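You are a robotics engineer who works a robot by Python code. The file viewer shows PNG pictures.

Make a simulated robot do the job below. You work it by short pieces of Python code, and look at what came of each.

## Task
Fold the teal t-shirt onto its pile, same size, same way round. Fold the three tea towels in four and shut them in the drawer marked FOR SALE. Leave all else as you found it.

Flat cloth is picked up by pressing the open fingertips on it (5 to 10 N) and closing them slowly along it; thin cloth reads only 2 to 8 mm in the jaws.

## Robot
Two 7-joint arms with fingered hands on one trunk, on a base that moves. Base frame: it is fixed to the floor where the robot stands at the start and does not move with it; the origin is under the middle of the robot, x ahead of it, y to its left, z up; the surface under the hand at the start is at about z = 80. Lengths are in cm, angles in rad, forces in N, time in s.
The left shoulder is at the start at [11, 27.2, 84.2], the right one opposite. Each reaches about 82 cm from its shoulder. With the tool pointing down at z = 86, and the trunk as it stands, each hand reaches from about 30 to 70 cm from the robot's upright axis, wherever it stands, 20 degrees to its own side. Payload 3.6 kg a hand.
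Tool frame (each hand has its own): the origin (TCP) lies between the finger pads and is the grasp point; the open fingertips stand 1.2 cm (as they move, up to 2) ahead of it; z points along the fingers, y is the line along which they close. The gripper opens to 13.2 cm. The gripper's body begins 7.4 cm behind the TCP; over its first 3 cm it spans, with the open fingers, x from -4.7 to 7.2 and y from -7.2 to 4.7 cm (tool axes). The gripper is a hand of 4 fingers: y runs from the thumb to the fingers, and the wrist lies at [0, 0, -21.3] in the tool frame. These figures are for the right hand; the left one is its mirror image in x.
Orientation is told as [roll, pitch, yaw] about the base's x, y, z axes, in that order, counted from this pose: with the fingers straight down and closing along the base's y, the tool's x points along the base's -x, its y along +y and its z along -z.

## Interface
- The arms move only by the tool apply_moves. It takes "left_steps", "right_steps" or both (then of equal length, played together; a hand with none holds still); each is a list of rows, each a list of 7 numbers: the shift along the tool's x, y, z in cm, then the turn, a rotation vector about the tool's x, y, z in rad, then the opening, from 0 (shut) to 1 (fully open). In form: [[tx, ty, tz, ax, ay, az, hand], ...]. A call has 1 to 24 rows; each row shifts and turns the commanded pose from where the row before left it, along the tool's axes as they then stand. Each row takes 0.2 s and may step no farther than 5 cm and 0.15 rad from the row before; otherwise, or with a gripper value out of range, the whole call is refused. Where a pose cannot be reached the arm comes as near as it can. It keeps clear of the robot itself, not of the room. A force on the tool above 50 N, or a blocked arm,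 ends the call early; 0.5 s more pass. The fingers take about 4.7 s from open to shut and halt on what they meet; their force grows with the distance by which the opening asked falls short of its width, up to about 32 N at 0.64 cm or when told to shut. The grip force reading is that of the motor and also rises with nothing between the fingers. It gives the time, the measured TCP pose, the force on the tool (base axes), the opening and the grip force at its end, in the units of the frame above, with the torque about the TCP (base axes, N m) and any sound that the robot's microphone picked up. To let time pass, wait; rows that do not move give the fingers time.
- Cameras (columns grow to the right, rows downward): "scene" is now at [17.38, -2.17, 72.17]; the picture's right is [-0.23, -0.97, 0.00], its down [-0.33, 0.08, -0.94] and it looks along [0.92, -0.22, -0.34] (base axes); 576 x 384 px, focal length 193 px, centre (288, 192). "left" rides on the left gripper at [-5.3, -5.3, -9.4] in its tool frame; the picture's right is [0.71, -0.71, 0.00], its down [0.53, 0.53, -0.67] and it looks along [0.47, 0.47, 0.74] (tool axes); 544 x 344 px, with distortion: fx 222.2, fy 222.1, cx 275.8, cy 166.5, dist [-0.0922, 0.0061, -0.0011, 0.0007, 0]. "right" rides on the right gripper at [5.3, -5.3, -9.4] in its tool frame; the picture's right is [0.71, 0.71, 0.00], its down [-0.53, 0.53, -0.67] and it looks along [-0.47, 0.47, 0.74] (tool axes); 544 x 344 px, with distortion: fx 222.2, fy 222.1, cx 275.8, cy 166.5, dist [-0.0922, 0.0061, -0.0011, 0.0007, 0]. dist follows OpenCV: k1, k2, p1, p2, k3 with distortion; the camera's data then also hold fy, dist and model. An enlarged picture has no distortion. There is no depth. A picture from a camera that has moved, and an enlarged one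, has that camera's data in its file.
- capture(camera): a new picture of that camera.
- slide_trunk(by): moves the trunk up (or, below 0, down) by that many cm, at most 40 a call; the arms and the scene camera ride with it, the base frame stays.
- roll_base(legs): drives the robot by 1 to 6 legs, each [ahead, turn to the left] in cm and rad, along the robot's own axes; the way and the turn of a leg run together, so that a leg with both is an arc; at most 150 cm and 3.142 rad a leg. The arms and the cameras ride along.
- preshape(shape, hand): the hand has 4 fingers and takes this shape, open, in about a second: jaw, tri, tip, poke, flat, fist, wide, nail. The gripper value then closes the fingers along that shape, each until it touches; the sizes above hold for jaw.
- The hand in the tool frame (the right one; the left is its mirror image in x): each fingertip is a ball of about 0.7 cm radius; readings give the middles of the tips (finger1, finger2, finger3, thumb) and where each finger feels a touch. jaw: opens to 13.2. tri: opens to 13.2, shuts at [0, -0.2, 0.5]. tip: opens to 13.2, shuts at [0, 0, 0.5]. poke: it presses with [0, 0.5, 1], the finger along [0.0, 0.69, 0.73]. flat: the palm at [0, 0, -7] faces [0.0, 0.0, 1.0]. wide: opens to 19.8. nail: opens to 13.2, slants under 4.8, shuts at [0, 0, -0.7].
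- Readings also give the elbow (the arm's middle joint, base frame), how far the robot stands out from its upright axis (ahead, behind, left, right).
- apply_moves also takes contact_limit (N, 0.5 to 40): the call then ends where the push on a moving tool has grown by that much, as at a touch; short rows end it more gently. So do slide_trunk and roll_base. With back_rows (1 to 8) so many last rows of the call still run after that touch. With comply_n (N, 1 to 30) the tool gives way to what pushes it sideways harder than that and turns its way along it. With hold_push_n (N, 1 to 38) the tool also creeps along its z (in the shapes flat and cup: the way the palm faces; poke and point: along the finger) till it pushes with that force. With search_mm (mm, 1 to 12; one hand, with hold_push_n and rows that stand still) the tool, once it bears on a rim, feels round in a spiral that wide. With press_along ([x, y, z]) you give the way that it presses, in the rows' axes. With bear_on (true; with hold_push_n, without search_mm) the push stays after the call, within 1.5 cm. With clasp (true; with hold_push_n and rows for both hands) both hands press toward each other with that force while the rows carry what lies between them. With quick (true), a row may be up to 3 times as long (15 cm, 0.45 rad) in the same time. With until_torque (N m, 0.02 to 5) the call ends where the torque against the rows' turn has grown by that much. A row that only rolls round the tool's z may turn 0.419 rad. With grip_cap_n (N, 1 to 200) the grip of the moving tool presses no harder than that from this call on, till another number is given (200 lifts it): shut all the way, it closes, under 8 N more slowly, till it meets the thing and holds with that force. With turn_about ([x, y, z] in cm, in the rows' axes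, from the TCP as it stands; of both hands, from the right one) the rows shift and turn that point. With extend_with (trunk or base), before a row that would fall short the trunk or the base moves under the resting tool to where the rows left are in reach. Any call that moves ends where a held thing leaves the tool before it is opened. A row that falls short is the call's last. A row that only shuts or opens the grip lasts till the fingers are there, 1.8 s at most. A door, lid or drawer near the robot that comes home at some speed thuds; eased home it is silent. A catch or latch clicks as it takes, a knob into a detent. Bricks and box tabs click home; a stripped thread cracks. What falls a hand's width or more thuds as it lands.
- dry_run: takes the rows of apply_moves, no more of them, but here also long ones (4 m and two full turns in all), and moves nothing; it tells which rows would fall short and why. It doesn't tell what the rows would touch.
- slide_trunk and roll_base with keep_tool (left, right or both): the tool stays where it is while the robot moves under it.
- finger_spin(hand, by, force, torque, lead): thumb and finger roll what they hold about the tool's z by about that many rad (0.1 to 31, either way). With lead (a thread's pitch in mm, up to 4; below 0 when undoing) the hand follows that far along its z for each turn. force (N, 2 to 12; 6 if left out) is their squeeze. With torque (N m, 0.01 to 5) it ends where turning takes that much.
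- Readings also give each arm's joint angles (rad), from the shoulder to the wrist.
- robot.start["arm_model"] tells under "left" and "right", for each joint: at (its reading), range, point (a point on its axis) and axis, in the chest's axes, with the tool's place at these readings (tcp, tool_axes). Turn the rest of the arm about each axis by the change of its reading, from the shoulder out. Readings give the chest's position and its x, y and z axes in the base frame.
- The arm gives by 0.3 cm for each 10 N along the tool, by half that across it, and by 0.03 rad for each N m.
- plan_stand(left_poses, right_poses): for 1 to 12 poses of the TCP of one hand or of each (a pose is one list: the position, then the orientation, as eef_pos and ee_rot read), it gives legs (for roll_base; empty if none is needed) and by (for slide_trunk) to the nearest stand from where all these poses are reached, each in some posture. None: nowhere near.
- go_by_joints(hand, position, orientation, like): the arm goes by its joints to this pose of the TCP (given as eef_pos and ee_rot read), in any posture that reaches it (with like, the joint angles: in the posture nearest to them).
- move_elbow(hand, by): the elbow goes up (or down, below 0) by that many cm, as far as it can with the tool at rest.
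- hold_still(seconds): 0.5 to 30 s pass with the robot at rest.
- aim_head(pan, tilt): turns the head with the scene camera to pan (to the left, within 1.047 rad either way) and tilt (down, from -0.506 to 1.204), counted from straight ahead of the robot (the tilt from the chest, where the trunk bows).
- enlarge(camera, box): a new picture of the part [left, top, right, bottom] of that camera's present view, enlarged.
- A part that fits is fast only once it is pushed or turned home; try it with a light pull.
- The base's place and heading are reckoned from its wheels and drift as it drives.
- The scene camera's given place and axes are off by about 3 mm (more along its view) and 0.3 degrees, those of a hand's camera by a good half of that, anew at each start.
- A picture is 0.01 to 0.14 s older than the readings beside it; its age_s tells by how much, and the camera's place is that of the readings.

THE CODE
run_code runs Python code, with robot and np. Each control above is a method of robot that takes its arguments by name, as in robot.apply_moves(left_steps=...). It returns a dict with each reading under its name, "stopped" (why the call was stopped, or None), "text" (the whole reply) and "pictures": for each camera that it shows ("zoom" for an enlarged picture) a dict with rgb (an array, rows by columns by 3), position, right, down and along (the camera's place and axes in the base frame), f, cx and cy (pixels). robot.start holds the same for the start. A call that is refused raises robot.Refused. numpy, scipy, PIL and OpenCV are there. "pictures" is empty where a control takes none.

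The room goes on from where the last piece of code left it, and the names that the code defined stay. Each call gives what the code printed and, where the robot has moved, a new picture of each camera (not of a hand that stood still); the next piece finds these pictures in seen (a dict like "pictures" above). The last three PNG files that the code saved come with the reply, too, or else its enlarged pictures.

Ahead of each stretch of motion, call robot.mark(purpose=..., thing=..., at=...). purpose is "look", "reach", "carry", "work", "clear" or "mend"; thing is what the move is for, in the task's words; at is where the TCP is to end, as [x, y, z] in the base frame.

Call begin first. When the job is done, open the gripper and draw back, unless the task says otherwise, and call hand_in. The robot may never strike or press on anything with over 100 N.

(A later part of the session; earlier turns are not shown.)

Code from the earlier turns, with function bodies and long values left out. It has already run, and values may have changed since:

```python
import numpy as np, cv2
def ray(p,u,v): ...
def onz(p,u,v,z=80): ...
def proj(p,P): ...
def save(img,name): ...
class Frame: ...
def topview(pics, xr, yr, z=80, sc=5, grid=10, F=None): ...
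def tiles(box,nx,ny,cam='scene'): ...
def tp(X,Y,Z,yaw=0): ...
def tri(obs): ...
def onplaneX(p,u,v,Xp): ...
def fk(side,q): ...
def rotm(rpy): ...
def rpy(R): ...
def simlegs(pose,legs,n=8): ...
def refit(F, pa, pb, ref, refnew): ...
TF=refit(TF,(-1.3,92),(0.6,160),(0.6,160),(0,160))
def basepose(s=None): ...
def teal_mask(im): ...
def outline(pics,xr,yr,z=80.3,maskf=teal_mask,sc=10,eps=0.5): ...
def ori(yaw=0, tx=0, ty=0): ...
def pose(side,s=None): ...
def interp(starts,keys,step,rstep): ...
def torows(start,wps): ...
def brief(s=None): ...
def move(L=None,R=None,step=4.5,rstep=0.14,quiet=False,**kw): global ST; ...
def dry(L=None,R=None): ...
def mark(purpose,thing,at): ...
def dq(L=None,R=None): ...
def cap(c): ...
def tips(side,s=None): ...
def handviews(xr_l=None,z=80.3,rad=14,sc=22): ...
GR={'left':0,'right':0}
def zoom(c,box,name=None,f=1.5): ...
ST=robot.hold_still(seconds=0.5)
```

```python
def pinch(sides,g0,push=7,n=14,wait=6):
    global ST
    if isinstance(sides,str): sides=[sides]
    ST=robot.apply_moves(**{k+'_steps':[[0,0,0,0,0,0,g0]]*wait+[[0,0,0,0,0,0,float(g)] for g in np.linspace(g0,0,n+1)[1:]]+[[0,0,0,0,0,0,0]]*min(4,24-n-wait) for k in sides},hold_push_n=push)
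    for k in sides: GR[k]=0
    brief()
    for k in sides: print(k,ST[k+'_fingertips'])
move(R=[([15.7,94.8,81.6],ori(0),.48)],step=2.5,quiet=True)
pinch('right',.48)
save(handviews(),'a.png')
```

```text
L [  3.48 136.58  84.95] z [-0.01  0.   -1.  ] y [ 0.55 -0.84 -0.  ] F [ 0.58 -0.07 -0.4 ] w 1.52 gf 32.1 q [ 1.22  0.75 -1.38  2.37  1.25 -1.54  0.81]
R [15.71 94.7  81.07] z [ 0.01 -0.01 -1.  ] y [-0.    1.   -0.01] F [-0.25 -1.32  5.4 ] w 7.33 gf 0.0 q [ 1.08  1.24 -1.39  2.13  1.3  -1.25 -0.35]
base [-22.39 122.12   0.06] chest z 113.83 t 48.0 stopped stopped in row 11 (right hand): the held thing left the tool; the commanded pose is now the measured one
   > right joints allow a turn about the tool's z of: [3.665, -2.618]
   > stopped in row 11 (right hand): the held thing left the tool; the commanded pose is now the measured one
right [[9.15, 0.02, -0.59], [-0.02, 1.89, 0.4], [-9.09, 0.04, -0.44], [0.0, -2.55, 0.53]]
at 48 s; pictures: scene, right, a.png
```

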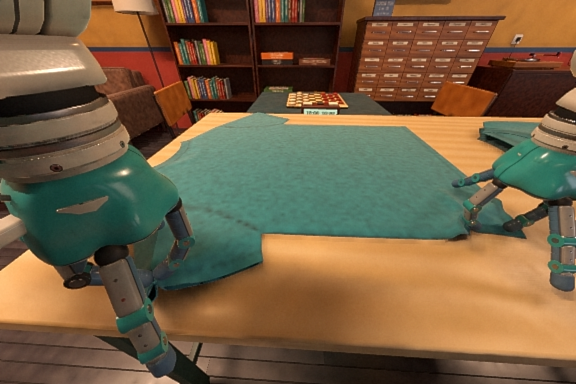

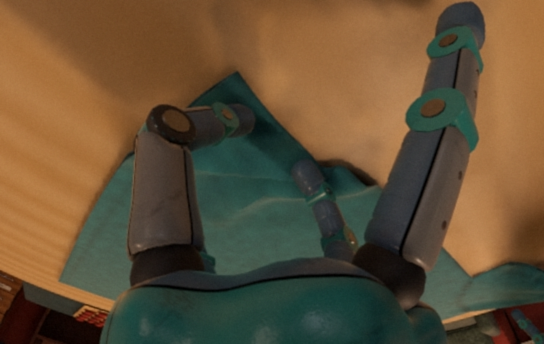

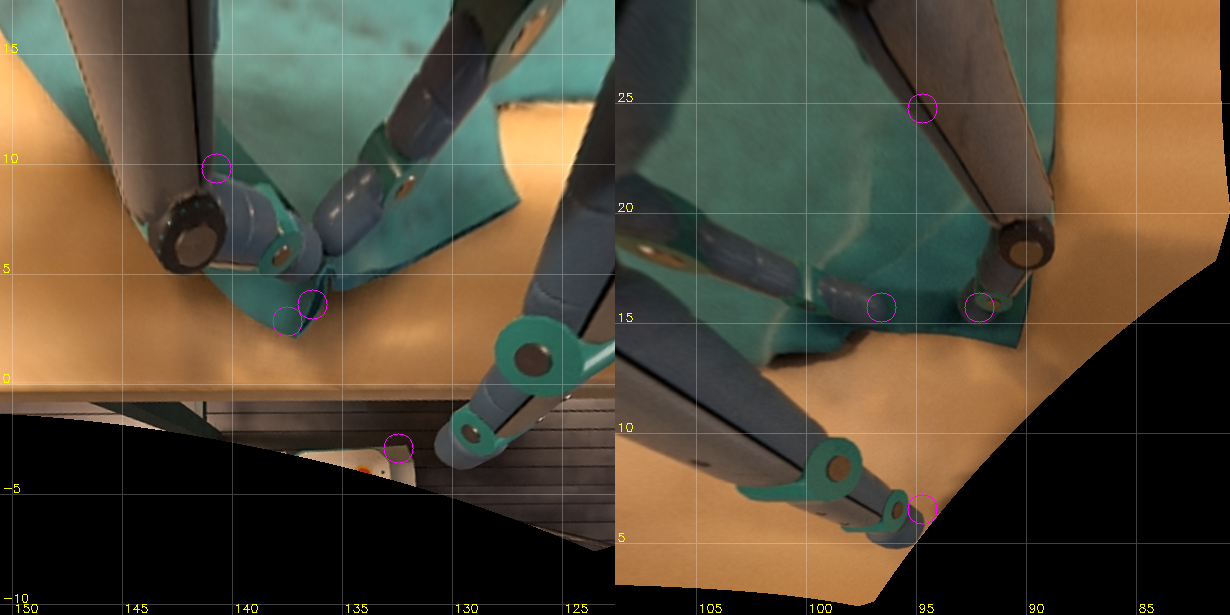

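```python
ST=robot.hold_still(seconds=0.5); brief(); print(ST['right_fingertips'])
zoom('right',[140,40,400,230],'a.png')
ST=robot.apply_moves(right_steps=[[0,0,.2,0,0,0,.5],[0,0,0,0,0,0,.5],[0,0,0,0,0,0,.5]]); brief(); print(ST['right_fingertips'])
```

```text
L [  3.46 136.61  84.95] z [-0.01  0.   -1.  ] y [ 0.55 -0.84 -0.  ] F [ 0.2  0.1 -0.4] w 1.52 gf 31.7 q [ 1.22  0.75 -1.38  2.37  1.25 -1.54  0.81]
R [15.73 94.75 81.23] z [ 0.01  0.   -1.  ] y [-0.  1.  0.] F [ 0.01 -1.14  8.6 ] w 3.99 gf 0.0 q [ 1.08  1.25 -1.39  2.13  1.3  -1.24 -0.36]
base [-22.39 122.12   0.06] chest z 113.83 t 49.5 stopped None
[[9.59, 0.03, -0.97], [0.03, 2.76, 0.65], [-9.63, -0.02, -0.91], [-0.01, -2.72, 0.48]]
L [  3.46 136.6   84.95] z [-0.01  0.   -1.  ] y [ 0.55 -0.84 -0.  ] F [ 0.46  0.28 -0.4 ] w 1.52 gf 31.7 q [ 1.22  0.75 -1.38  2.37  1.25 -1.54  0.81]
R [15.79 94.74 81.06] z [ 0.01  0.01 -1.  ] y [-0.    1.    0.01] F [ 0.12 -2.48  8.6 ] w 7.52 gf 0.1 q [ 1.07  1.25 -1.39  2.13  1.3  -1.23 -0.36]
base [-22.39 122.12   0.06] chest z 113.83 t 50.7 stopped None
   > right joints allow a turn about the tool's z of: [3.491, -2.618]
[[9.59, 0.03, -0.97], [0.02, 4.96, 0.4], [-9.63, -0.02, -0.91], [0.02, -3.92, 0.48]]
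at 51 s; pictures: scene, right, a.png
```

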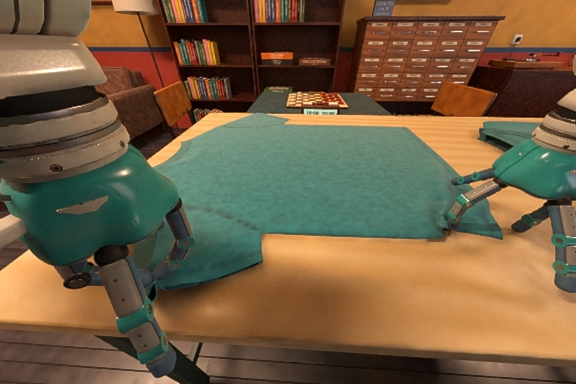

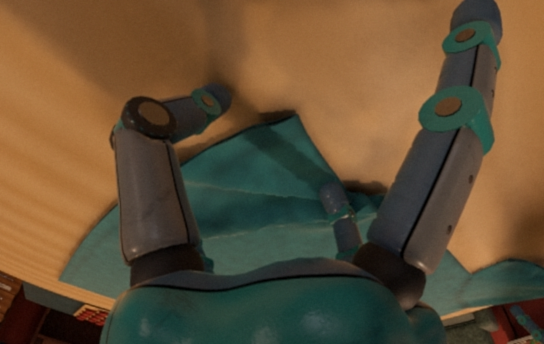

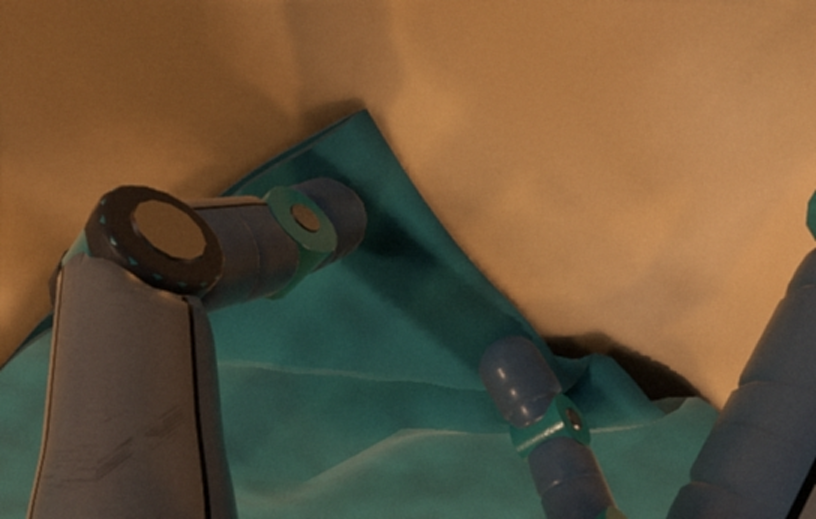

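```python
def load(side,s=None):
    s=s or ST; R=rotm(s[side+'_ee_rot']); F=R.T@np.array(s[side+'_contact_force']); M=R.T@np.array(s[side+'_wrist_torque'])*100
    # contact point at z=1.2 in the tool frame
    fz=F[2] if abs(F[2])>.5 else -.5
    y=(M[0]+1.2*F[1])/fz; x=(-M[1]+1.2*F[0])/fz
    return F,M,np.array([x,y])
print(load('right')); print(ST['text'])
save(handviews(),'a.png'); zoom('scene',[430,170,550,260],'c.png');
```

```text
(array([-0.19, -2.4 , -8.62]), array([-45.6 ,   0.37,   0.41]), array([0.07, 5.62]))
clock: 50.7
left_eef_pos: [132.33, 73.46, 84.95]
left_ee_rot: [-0.004, -0.004, 2.8]
left_contact_force: [0.5, -0.2, -0.4]
left_mean force: [0.38, -0.18, -0.43]
left_wrist_torque: [0.0, 0.05, 0.01]
left_gripper_width: 1.52
left_finger_force: 31.7
left_shape: tip
left_fingertips: [[-7.59, -0.05, 0.31], [0.02, 0.25, 0.14], [7.58, -0.05, 0.39], [-0.02, -1.1, 0.17]]
left_joint angles: [1.218, 0.749, -1.382, 2.367, 1.255, -1.538, 0.805]
left_elbow: [157.41, 87.7, 108.29]
right_eef_pos: [106.57, 38.24, 81.06]
right_ee_rot: [0.009, -0.009, -0.918]
right_contact_force: [-1.9, -1.6, 8.6]
right_mean force: [-2.16, -1.96, 9.16]
right_wrist_torque: [0.28, -0.36, 0.0]
right_gripper_width: 7.52
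right_finger_force: 0.1
right_shape: tip
right_fingertips: [[9.59, 0.03, -0.97], [0.02, 4.96, 0.4], [-9.63, -0.02, -0.91], [0.02, -3.92, 0.48]]
right_joint angles: [1.075, 1.248, -1.386, 2.128, 1.3, -1.234, -0.365]
right_elbow: [79.49, 33.41, 112.39]
right joints allow a turn about the tool's z of: [3.491, -2.618]
trunk travel left (down, up): [-41.6, 26.0]
robot x, y, heading: [105.13, 85.21, -0.857]
stands out: [47.0, 26.0, 48.0, 60.0]
chest position: [105.68, 84.8, 113.83]
chest axes: [[0.65, -0.7593, -0.0323], [0.7597, 0.6503, -0.0001], [0.021, -0.0245, 0.9995]]
head pan, tilt: [0.0, 0.651]
at 52 s; pictures: a.png, c.png
```

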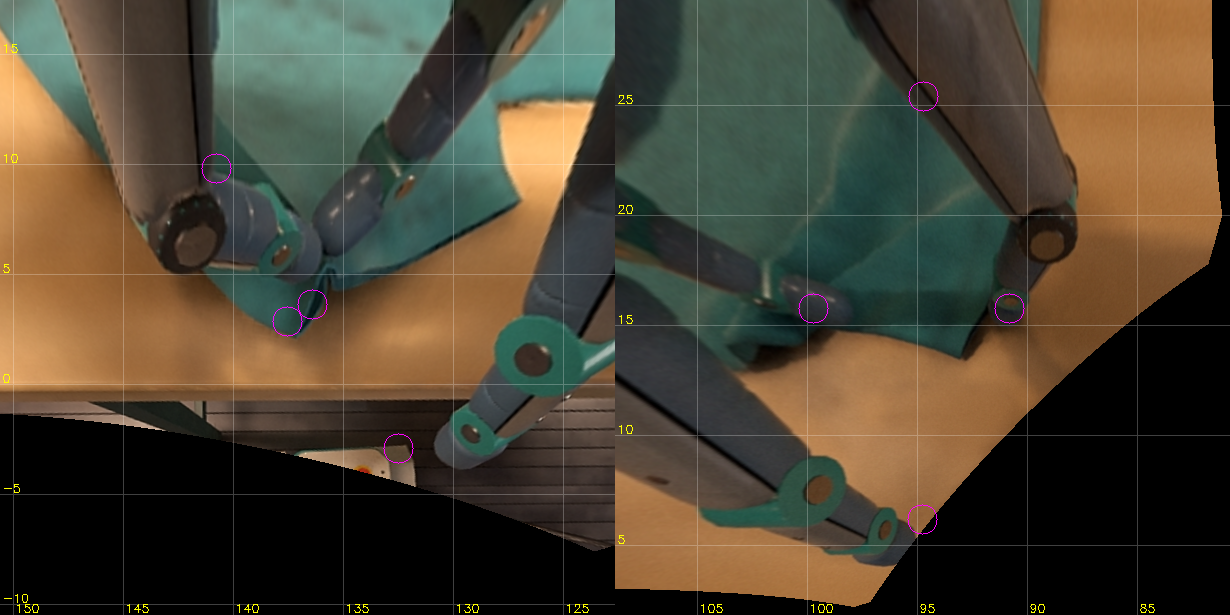

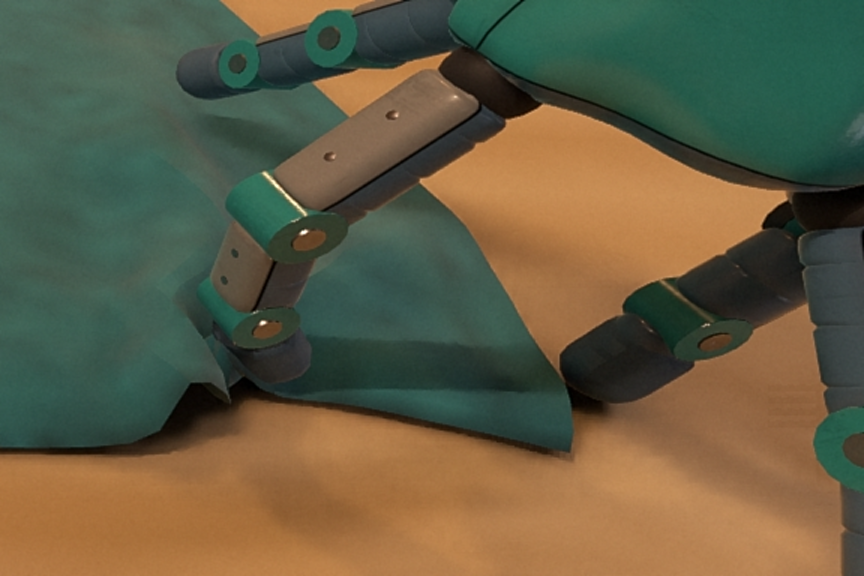

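```python
ST=robot.apply_moves(right_steps=[[0,0,.12,-.02,0,0,.5],[0,0,0,0,0,0,.5],[0,0,0,0,0,0,.5]]); print(load('right'),ST['right_fingertips'])
ST=robot.apply_moves(right_steps=[[0,0,0,0,0,0,.25],[0,0,0,0,0,0,0],[0,0,0,0,0,0,0]]); brief(); print(load('right'),ST['right_fingertips'])
GR['right']=0
zoom('right',[140,60,400,230],'a.png'); zoom('scene',[430,170,550,260],'c.png');
```

```text
(array([  0.52,  -1.28, -11.34]), array([-34.66,   2.53,  -2.53]), array([0.17, 3.19])) [[9.59, 0.03, -0.97], [0.03, 3.62, 0.35], [-9.63, -0.02, -0.91], [0.02, -3.92, 0.48]]
L [  3.45 136.58  84.96] z [-0.01  0.   -1.  ] y [ 0.55 -0.84 -0.  ] F [ 0.38  0.34 -0.3 ] w 1.52 gf 32.1 q [ 1.22  0.75 -1.38  2.37  1.25 -1.54  0.81]
R [15.76 94.66 80.85] z [ 0.01  0.01 -1.  ] y [-0.    1.    0.01] F [-0.28 -1.68  6.  ] w 0.76 gf 31.8 q [ 1.07  1.25 -1.39  2.13  1.3  -1.23 -0.37]
base [-22.39 122.12   0.06] chest z 113.83 t 55.4 stopped None
   > right_touch: [-, -, -, [0.36, -0.65, 1.04]]
   > right joints allow a turn about the tool's z of: [3.491, -2.618]
(array([ 0.22, -1.59, -6.03]), array([-1.64,  3.78,  0.07]), array([0.58, 0.59])) [[7.78, -0.06, 0.31], [0.02, 0.42, -0.01], [-7.86, -0.03, 0.28], [0.01, -0.67, 0.29]]
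at 56 s; pictures: scene, right, a.png, c.png
```

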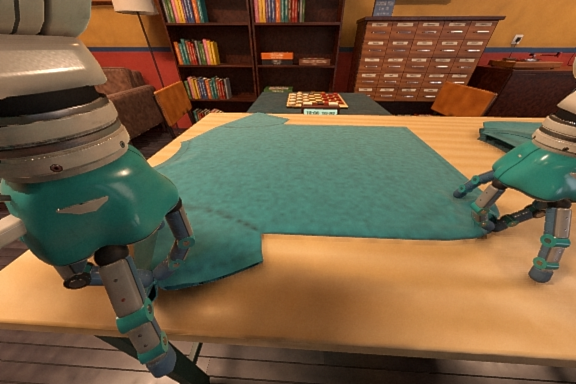

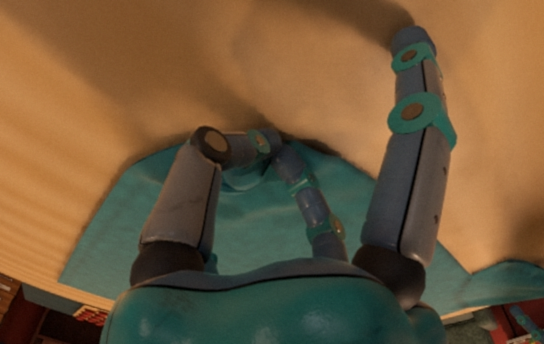

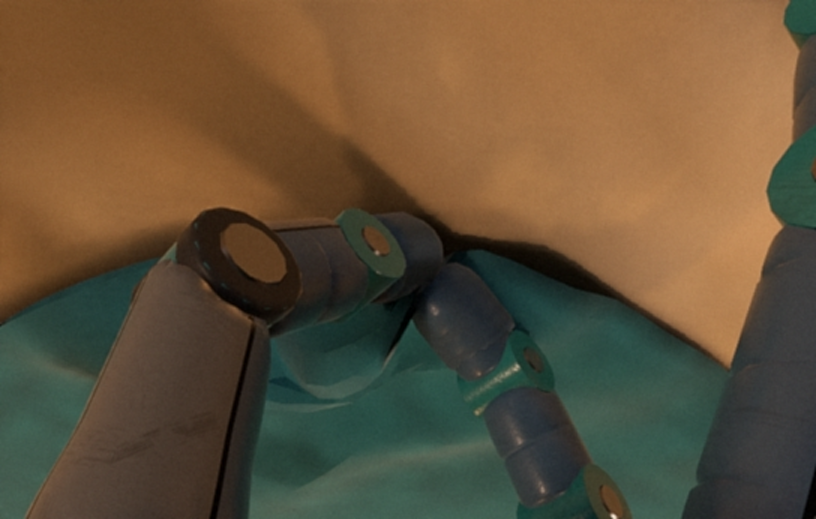

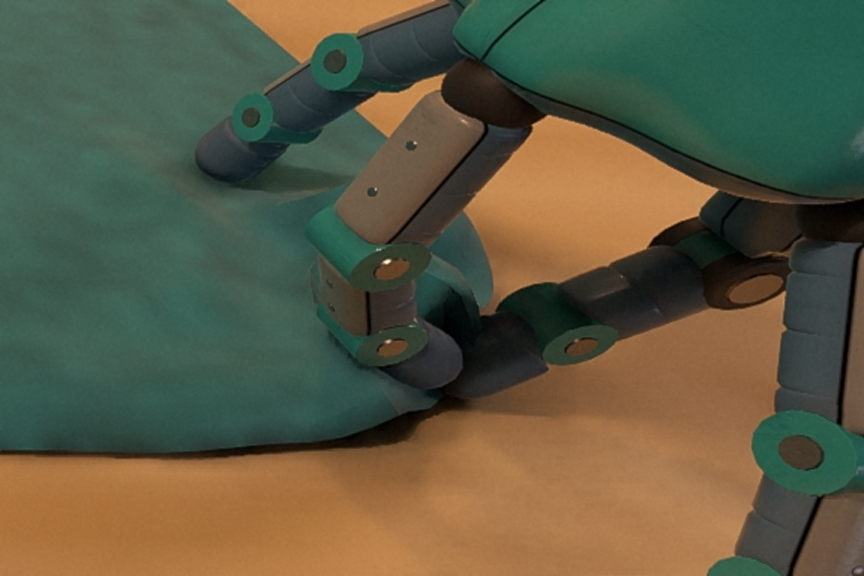

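```python
move(R=[([15.5,94.3,83],ori(0),0),([14.5,93,85],ori(0),0)],step=1.0)
zoom('right',[140,60,400,230],'a.png'); zoom('scene',[430,150,550,240],'c.png');
```

```text
L [  3.48 136.57  84.96] z [-0.01  0.   -1.  ] y [ 0.55 -0.84 -0.  ] F [ 0.32  0.26 -0.2 ] w 1.52 gf 32.1 q [ 1.22  0.75 -1.38  2.37  1.25 -1.54  0.81]
R [14.5  93.13 84.7 ] z [-0.  0. -1.] y [-0.  1.  0.] F [ 0.3  0.4 -0.4] w 0.84 gf 31.7 q [ 1.11  1.36 -1.34  2.21  1.39 -1.27 -0.39]
base [-22.39 122.12   0.06] chest z 113.86 t 57.3 stopped None
   > right joints allow a turn about the tool's z of: [3.316, -2.618]
at 58 s; pictures: scene, right, a.png, c.png
```

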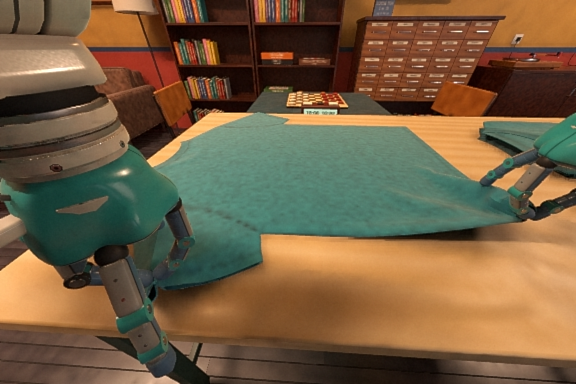

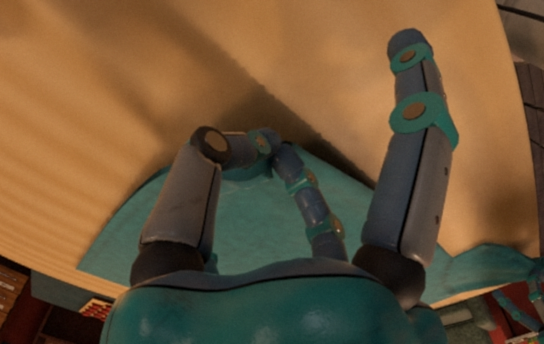

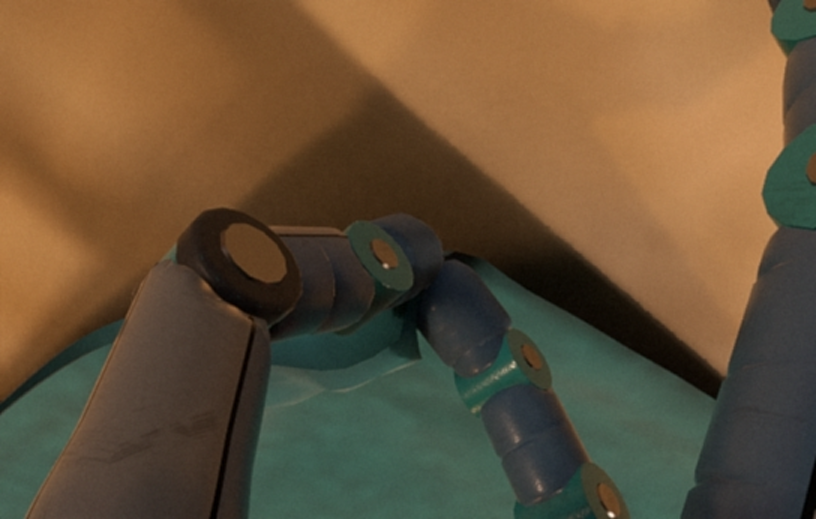

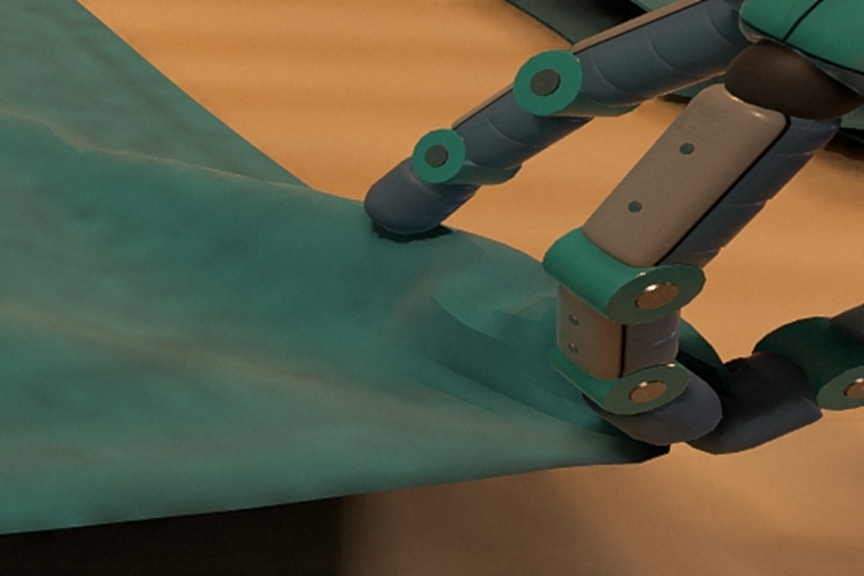

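```python
mark('work','teal t-shirt',[-4,92,85])
ST=robot.roll_base(legs=[[-19,0]]); brief()
Pc=cap('scene'); Tc=tiles([90,90,490,260],3,2)
save(topview([Pc]+Tc,(-20,80),(70,170),sc=9,grid=5,z=80.2),'a.png')
```

```text
L [-15.74 135.45  84.96] z [-0.  0. -1.] y [ 0.54 -0.84 -0.  ] F [ 0.24 -0.18 -0.4 ] w 1.52 gf 31.6 q [ 1.22  0.75 -1.38  2.37  1.25 -1.54  0.81]
R [-4.86 91.95 84.77] z [-0.    0.01 -1.  ] y [0. 1. 0.] F [ 0.16 -0.12  0.3 ] w 0.84 gf 32.3 q [ 1.11  1.36 -1.34  2.21  1.39 -1.27 -0.39]
base [-41.52 120.78   0.05] chest z 113.85 t 59.4 stopped None
at 60 s; pictures: scene, right, left, a.png
```

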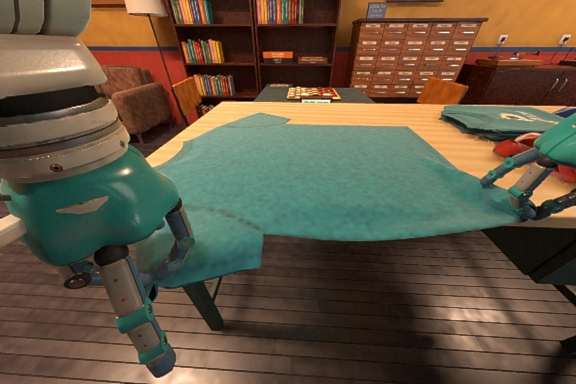

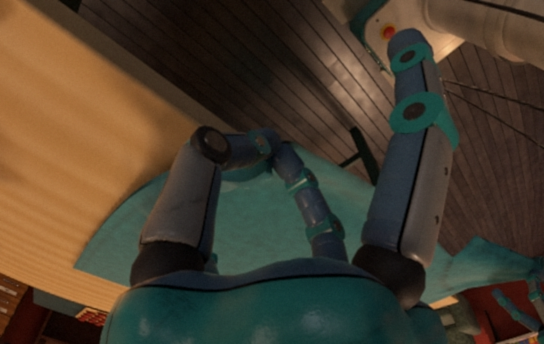

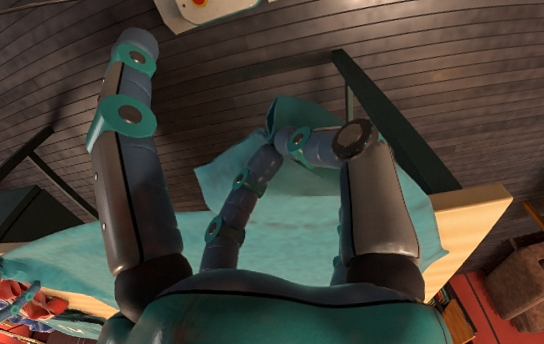

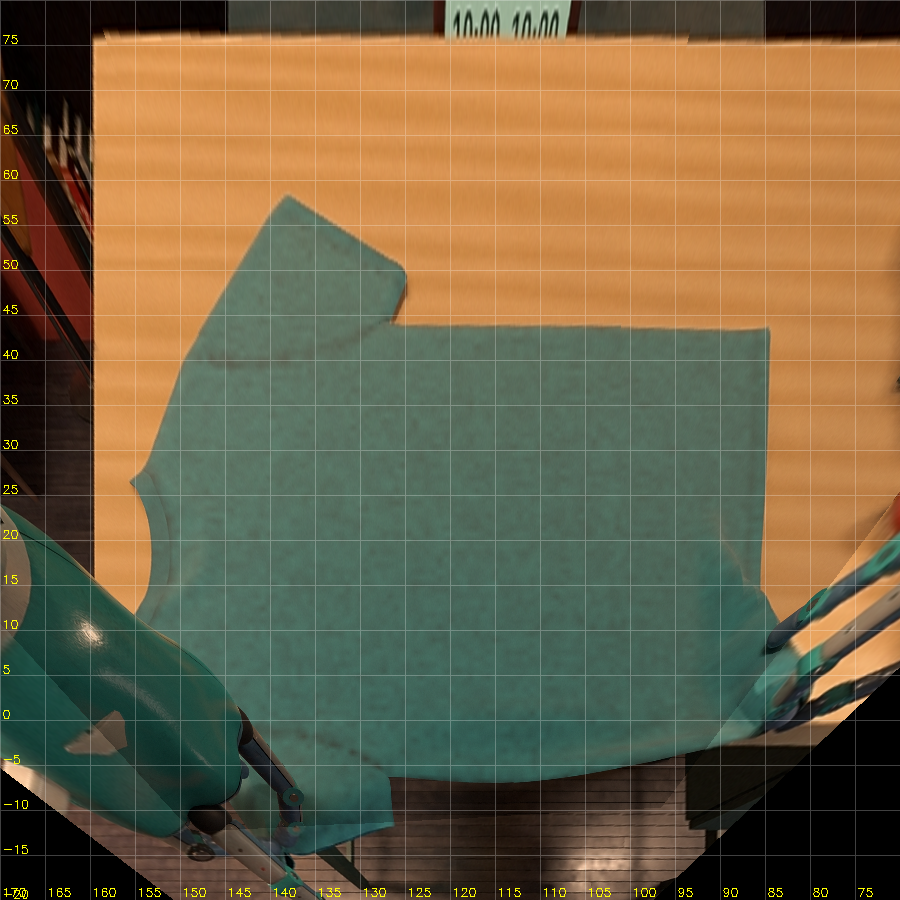

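```python
ST=robot.roll_base(legs=[[-6,0]]); brief()
pl,_=pose('left'); pr,_=pose('right')
L=[];R=[]
for a in np.linspace(0,1,9)[1:]:
    th=np.radians(12+a*153)
    L.append(([-1.5-20.3*np.cos(th)*(1 if th<np.pi/2 else .93),pl[1]+.3*a,81+17*np.sin(th)+ (1-a)*.5],ori(-147-20*a,14*a*a),0))
    R.append(([-1-10.2*np.cos(th)*(1 if th<np.pi/2 else .85),pr[1]-.3*a,81+8*np.sin(th)+(1-a)*2+.5*a],ori(0,-10*a),0))
for l,r_ in zip(L,R): print(np.array(l[0]),np.array(r_[0]))
print(dq(L,R))
```

```text
L [-21.71 135.12  84.96] z [-0.  0. -1.] y [ 0.54 -0.84 -0.  ] F [ 0.08 -0.06 -0.5 ] w 1.52 gf 31.8 q [ 1.22  0.75 -1.38  2.37  1.25 -1.54  0.81]
R [-10.83  91.61  84.77] z [-0.    0.01 -1.  ] y [0. 1. 0.] F [0.42 0.06 0.2 ] w 0.84 gf 31.7 q [ 1.11  1.36 -1.34  2.21  1.39 -1.27 -0.39]
base [-47.6  120.88   0.05] chest z 113.83 t 61.4 stopped None
[-18.88 135.16  90.22] [-9.73 91.57 86.95]
[-14.48 135.19  94.45] [-7.52 91.53 88.78]
[ -8.65 135.23  97.22] [-4.59 91.49 89.92]
[ -2.03 135.27  98.24] [-1.27 91.46 90.25]
[  4.22 135.31  97.39] [ 1.63 91.42 89.69]
[  9.8  135.34  94.75] [ 4.19 91.38 88.29]
[ 14.13 135.38  90.6 ] [ 6.18 91.34 86.18]
[ 16.74 135.42  85.4 ] [ 7.37 91.31 83.57]
every row is in reach
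at 62 s; pictures: scene, right, left
```

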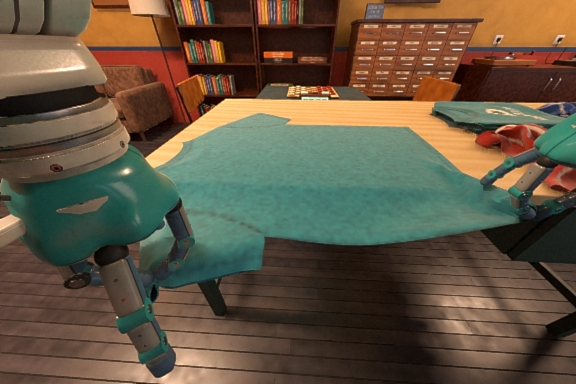

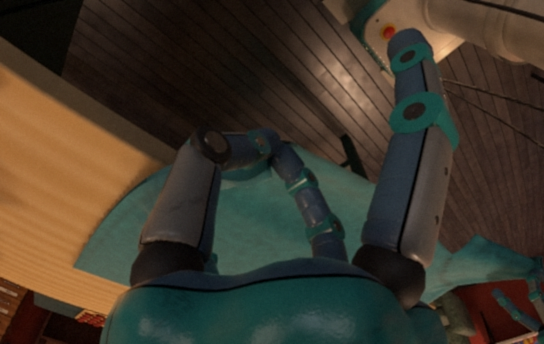

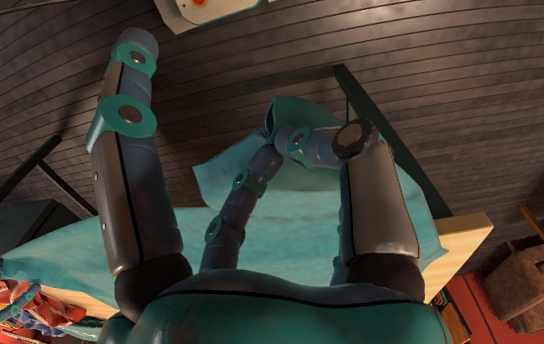

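```python
mark('work','teal t-shirt near side fold',R[-1][0])
move(L,R,step=3)
def sceneview(xr=(-15,70),yr=(70,170),z=80.3,sc=9,name='a.png',n=(3,2)):
    p=cap('scene')
    c=np.array([[x,y,z] for x in np.linspace(*xr,9) for y in np.linspace(*yr,9)]); u,v=proj(p,TF.w(c)); ok=u>-9e3
    box=[np.clip(u[ok].min(),0,576),np.clip(v[ok].min(),0,384),np.clip(u[ok].max(),0,576),np.clip(v[ok].max(),0,384)]
    T=tiles(box,*n); save(topview([p]+T,xr,yr,z=z,sc=sc,grid=5),name); return [p]+T
V=sceneview()
```

```text
L [ 16.85 135.45  85.26] z [ 0.24 -0.   -0.97] y [ 0.22 -0.97  0.06] F [-0.18 -0.24 -0.3 ] w 1.52 gf 31.2 q [ 1.42  0.31 -1.27  0.71  1.31 -1.24 -0.7 ]
R [ 7.4  91.38 83.57] z [-0.17 -0.   -0.98] y [-0.  1. -0.] F [ 0.32 -0.24  0.4 ] w 0.84 gf 32.3 q [ 1.25  0.87 -1.3   1.15  1.62 -1.5  -1.01]
base [-47.6  120.88   0.05] chest z 113.98 t 66.4 stopped None
   > left joints allow a turn about the tool's z of: [2.269, -3.665]
   > right joints allow a turn about the tool's z of: [4.014, -1.92]
at 67 s; pictures: scene, right, left, a.png
```

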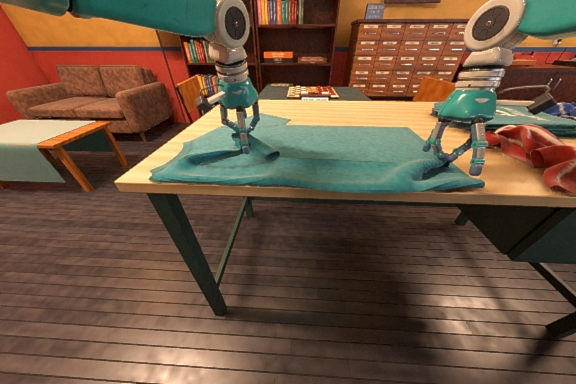

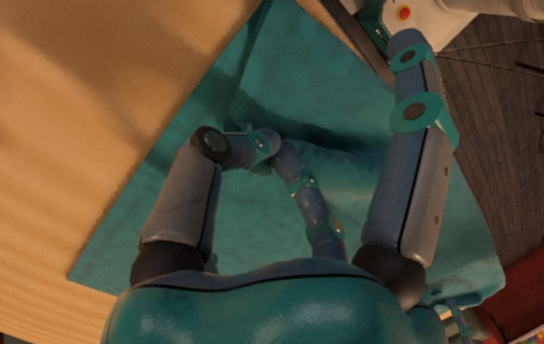

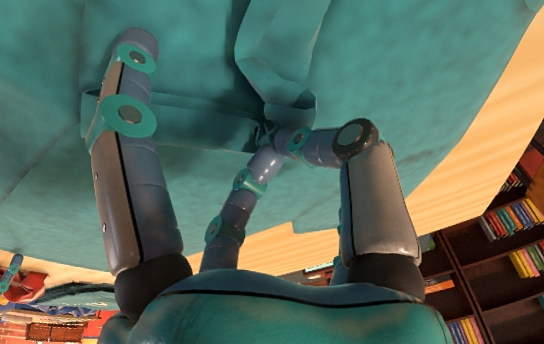

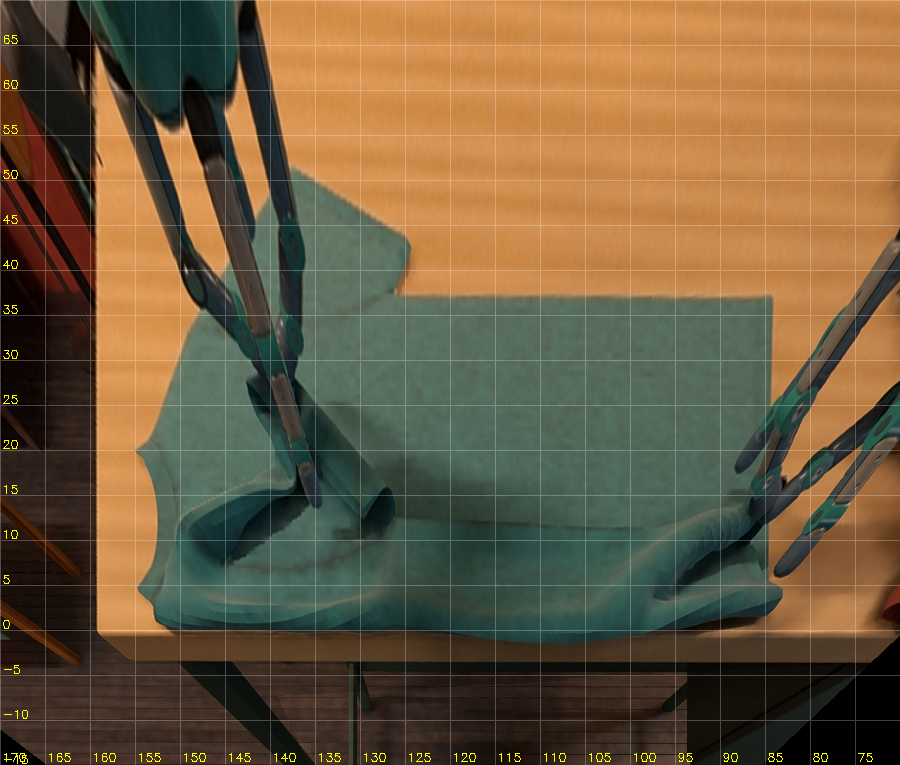

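```python
zoom('scene',[380,120,500,200],'a.png'); zoom('scene',[145,110,305,205],'b.png'); save(handviews(z=81,rad=16,sc=19),'c.png')
```

```text
at 70 s; pictures: a.png, b.png, c.png
```

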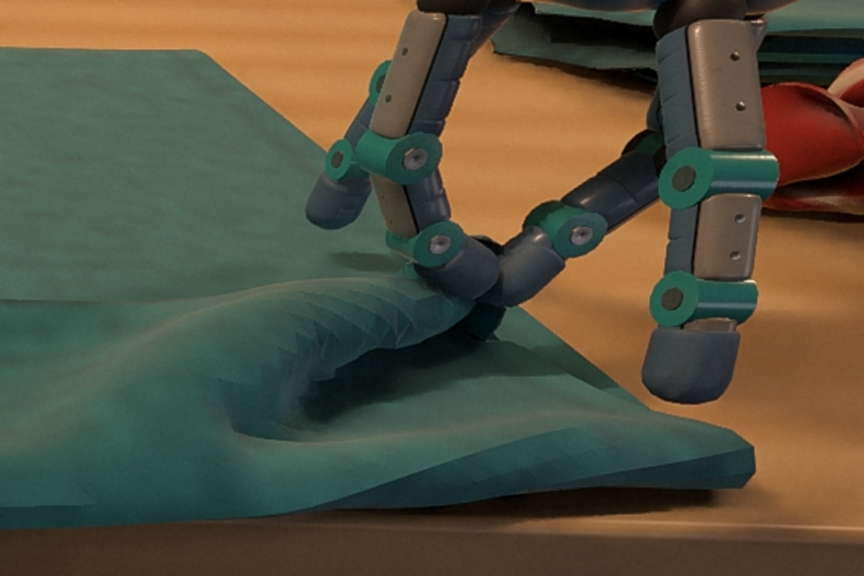

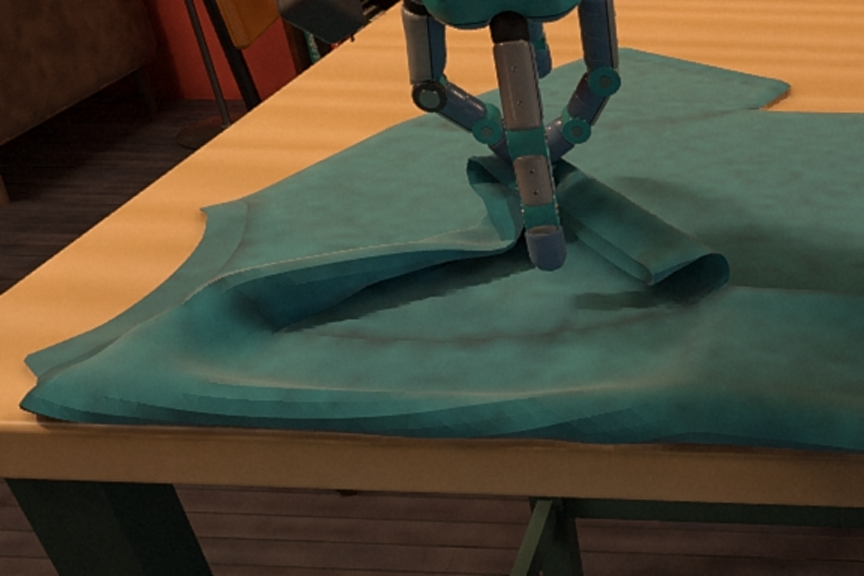

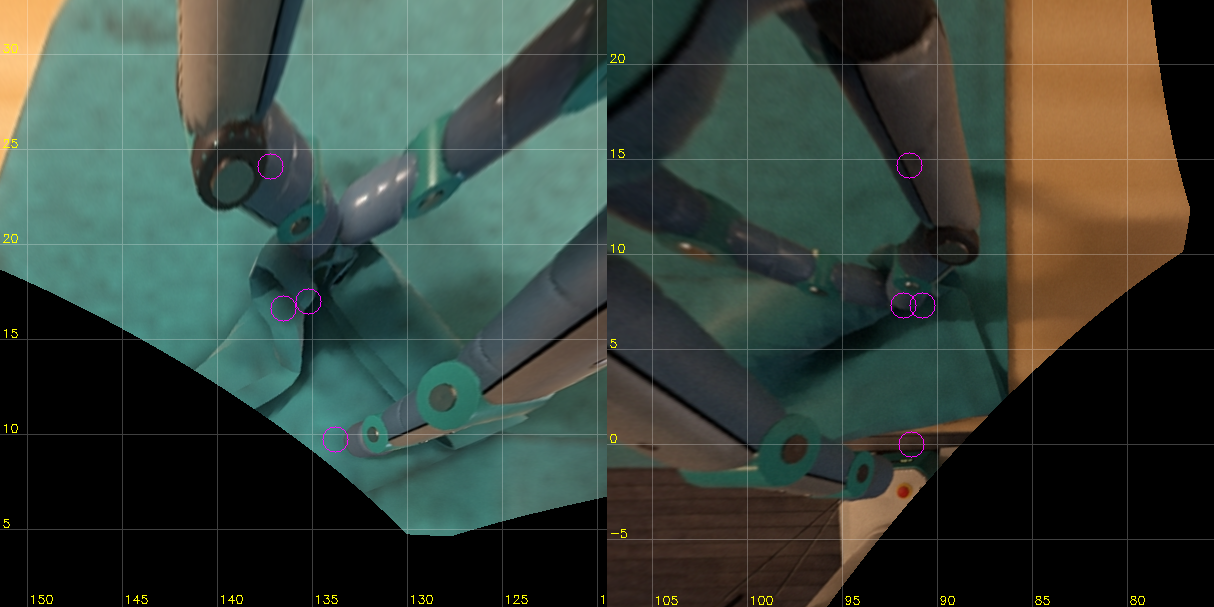

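```python
move(L=[([15.5,135.6,84.5],ori(-167,12),0)],R=[([5.4,91.2,83.2],ori(0,-10),0)],step=1,quiet=True)
mark('clear','teal t-shirt near side fold',[10,91,97])
move(L=[([15.5,135.6,84.5],ori(-167,12),.3)],R=[([5.4,91.2,83.2],ori(0,-10),.3)],quiet=True)
move(L=[([17,135.6,88],ori(-167,12),.46),([17,136,97],ori(-175,10),.46)],R=[([7,91.2,87],ori(0,-10),.46),([10,91,97],ori(0,0),.46)],step=2.5)
V=sceneview(z=80.6)
zoom('scene',[380,130,500,210],'b.png'); zoom('scene',[145,110,305,205],'c.png');
```

```text
L [ 17.03 135.97  97.06] z [ 0.16 -0.   -0.99] y [ 0.08 -1.    0.02] F [ 0.3 -0.1 -0.3] w 6.04 gf 0.0 q [ 1.62  0.33 -1.22  0.59  1.46 -1.48 -0.96]
R [10.03 90.97 97.  ] z [-0.  0. -1.] y [0. 1. 0.] F [ 0.06 -0.42  0.  ] w 6.0 gf 0.0 q [ 1.44  1.02 -1.25  1.29  1.65 -1.58 -0.95]
base [-47.6  120.88   0.05] chest z 113.91 t 76.8 stopped None
   > left joints allow a turn about the tool's z of: [1.92, -4.014]
   > right joints allow a turn about the tool's z of: [4.014, -1.92]
at 77 s; pictures: scene, right, left, a.png, b.png, c.png
```

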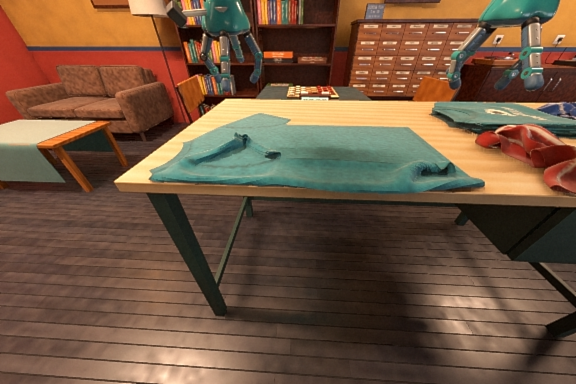

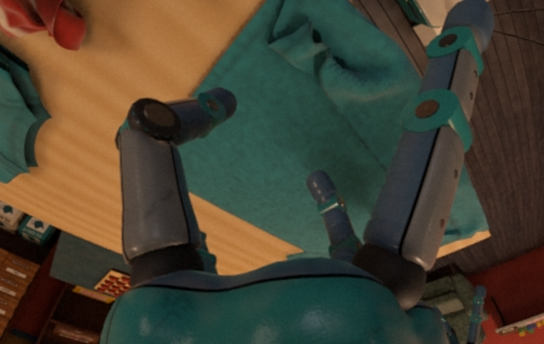

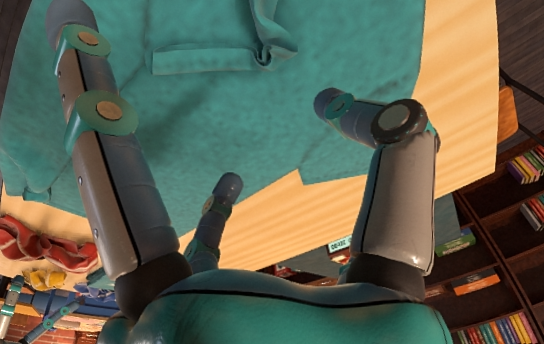

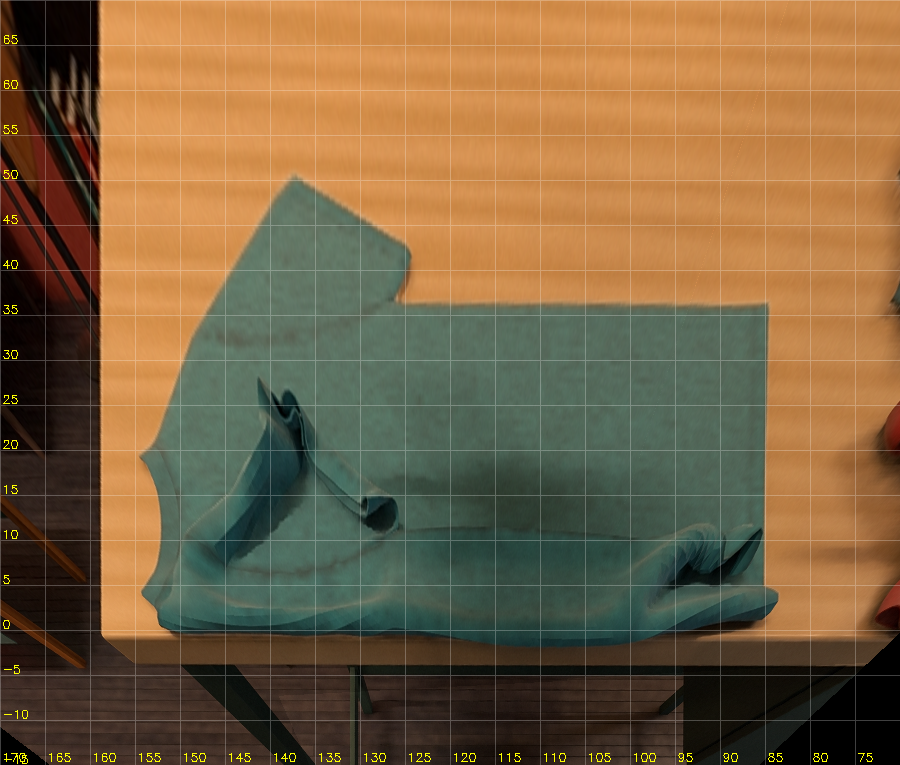

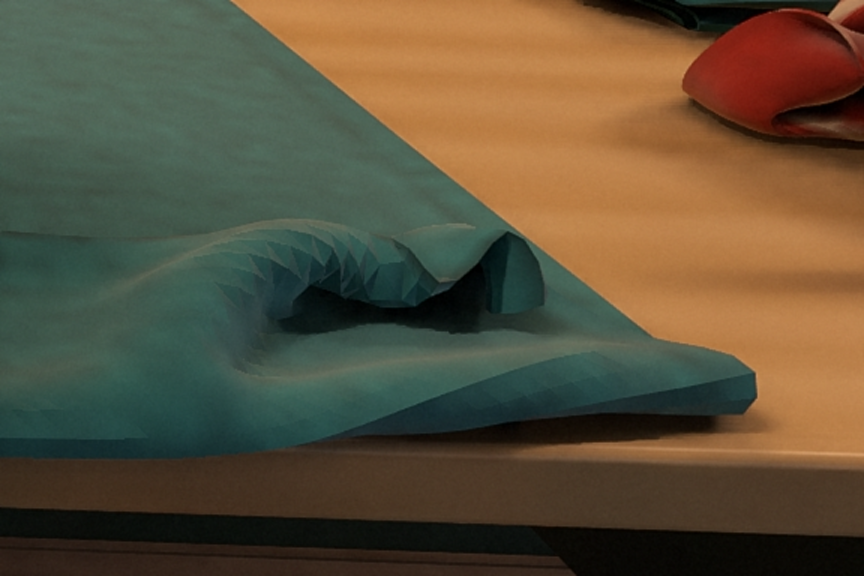

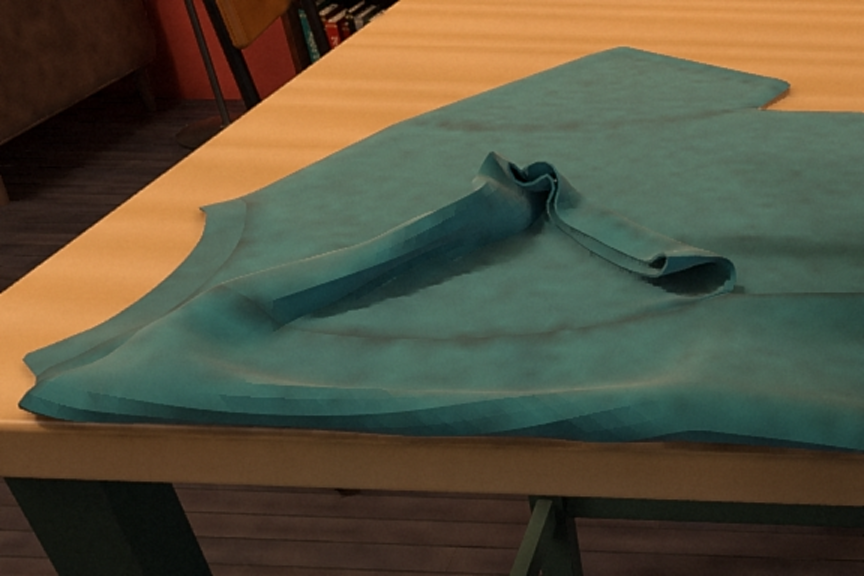

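```python
def handmap(k,xr,yr,z=81,sc=20,name=None,grid=5,nx=2,ny=2):
    p=cap(k)
    c=np.array([[x,y,z] for x in np.linspace(*xr,9) for y in np.linspace(*yr,9)]); u,v=proj(p,TF.w(c)); ok=(u>0)&(u<544)&(v>0)&(v<344)
    T=[]
    if ok.any():
        l,t,r_,b=max(0,u[ok].min()-15),max(0,v[ok].min()-15),min(544,u[ok].max()+15),min(344,v[ok].max()+15)
        for i in range(nx):
            for j in range(ny):
                w=(r_-l)/nx;h=(b-t)/ny
                T.append(robot.enlarge(camera=k,box=[int(max(0,l+i*w-8)),int(max(0,t+j*h-8)),int(min(544,l+(i+1)*w+8)),int(min(344,t+(j+1)*h+8))])['pictures']['zoom'])
    im=topview([p]+T,xr,yr,z=z,sc=sc,grid=grid)
    if name: save(im,name)
    return im
handmap('right',(-5,25),(78,118),z=81.3,name='a.png'); handmap('left',(-5,30),(118,160),z=81.5,name='b.png');
```

```text
at 77 s; pictures: a.png, b.png
```

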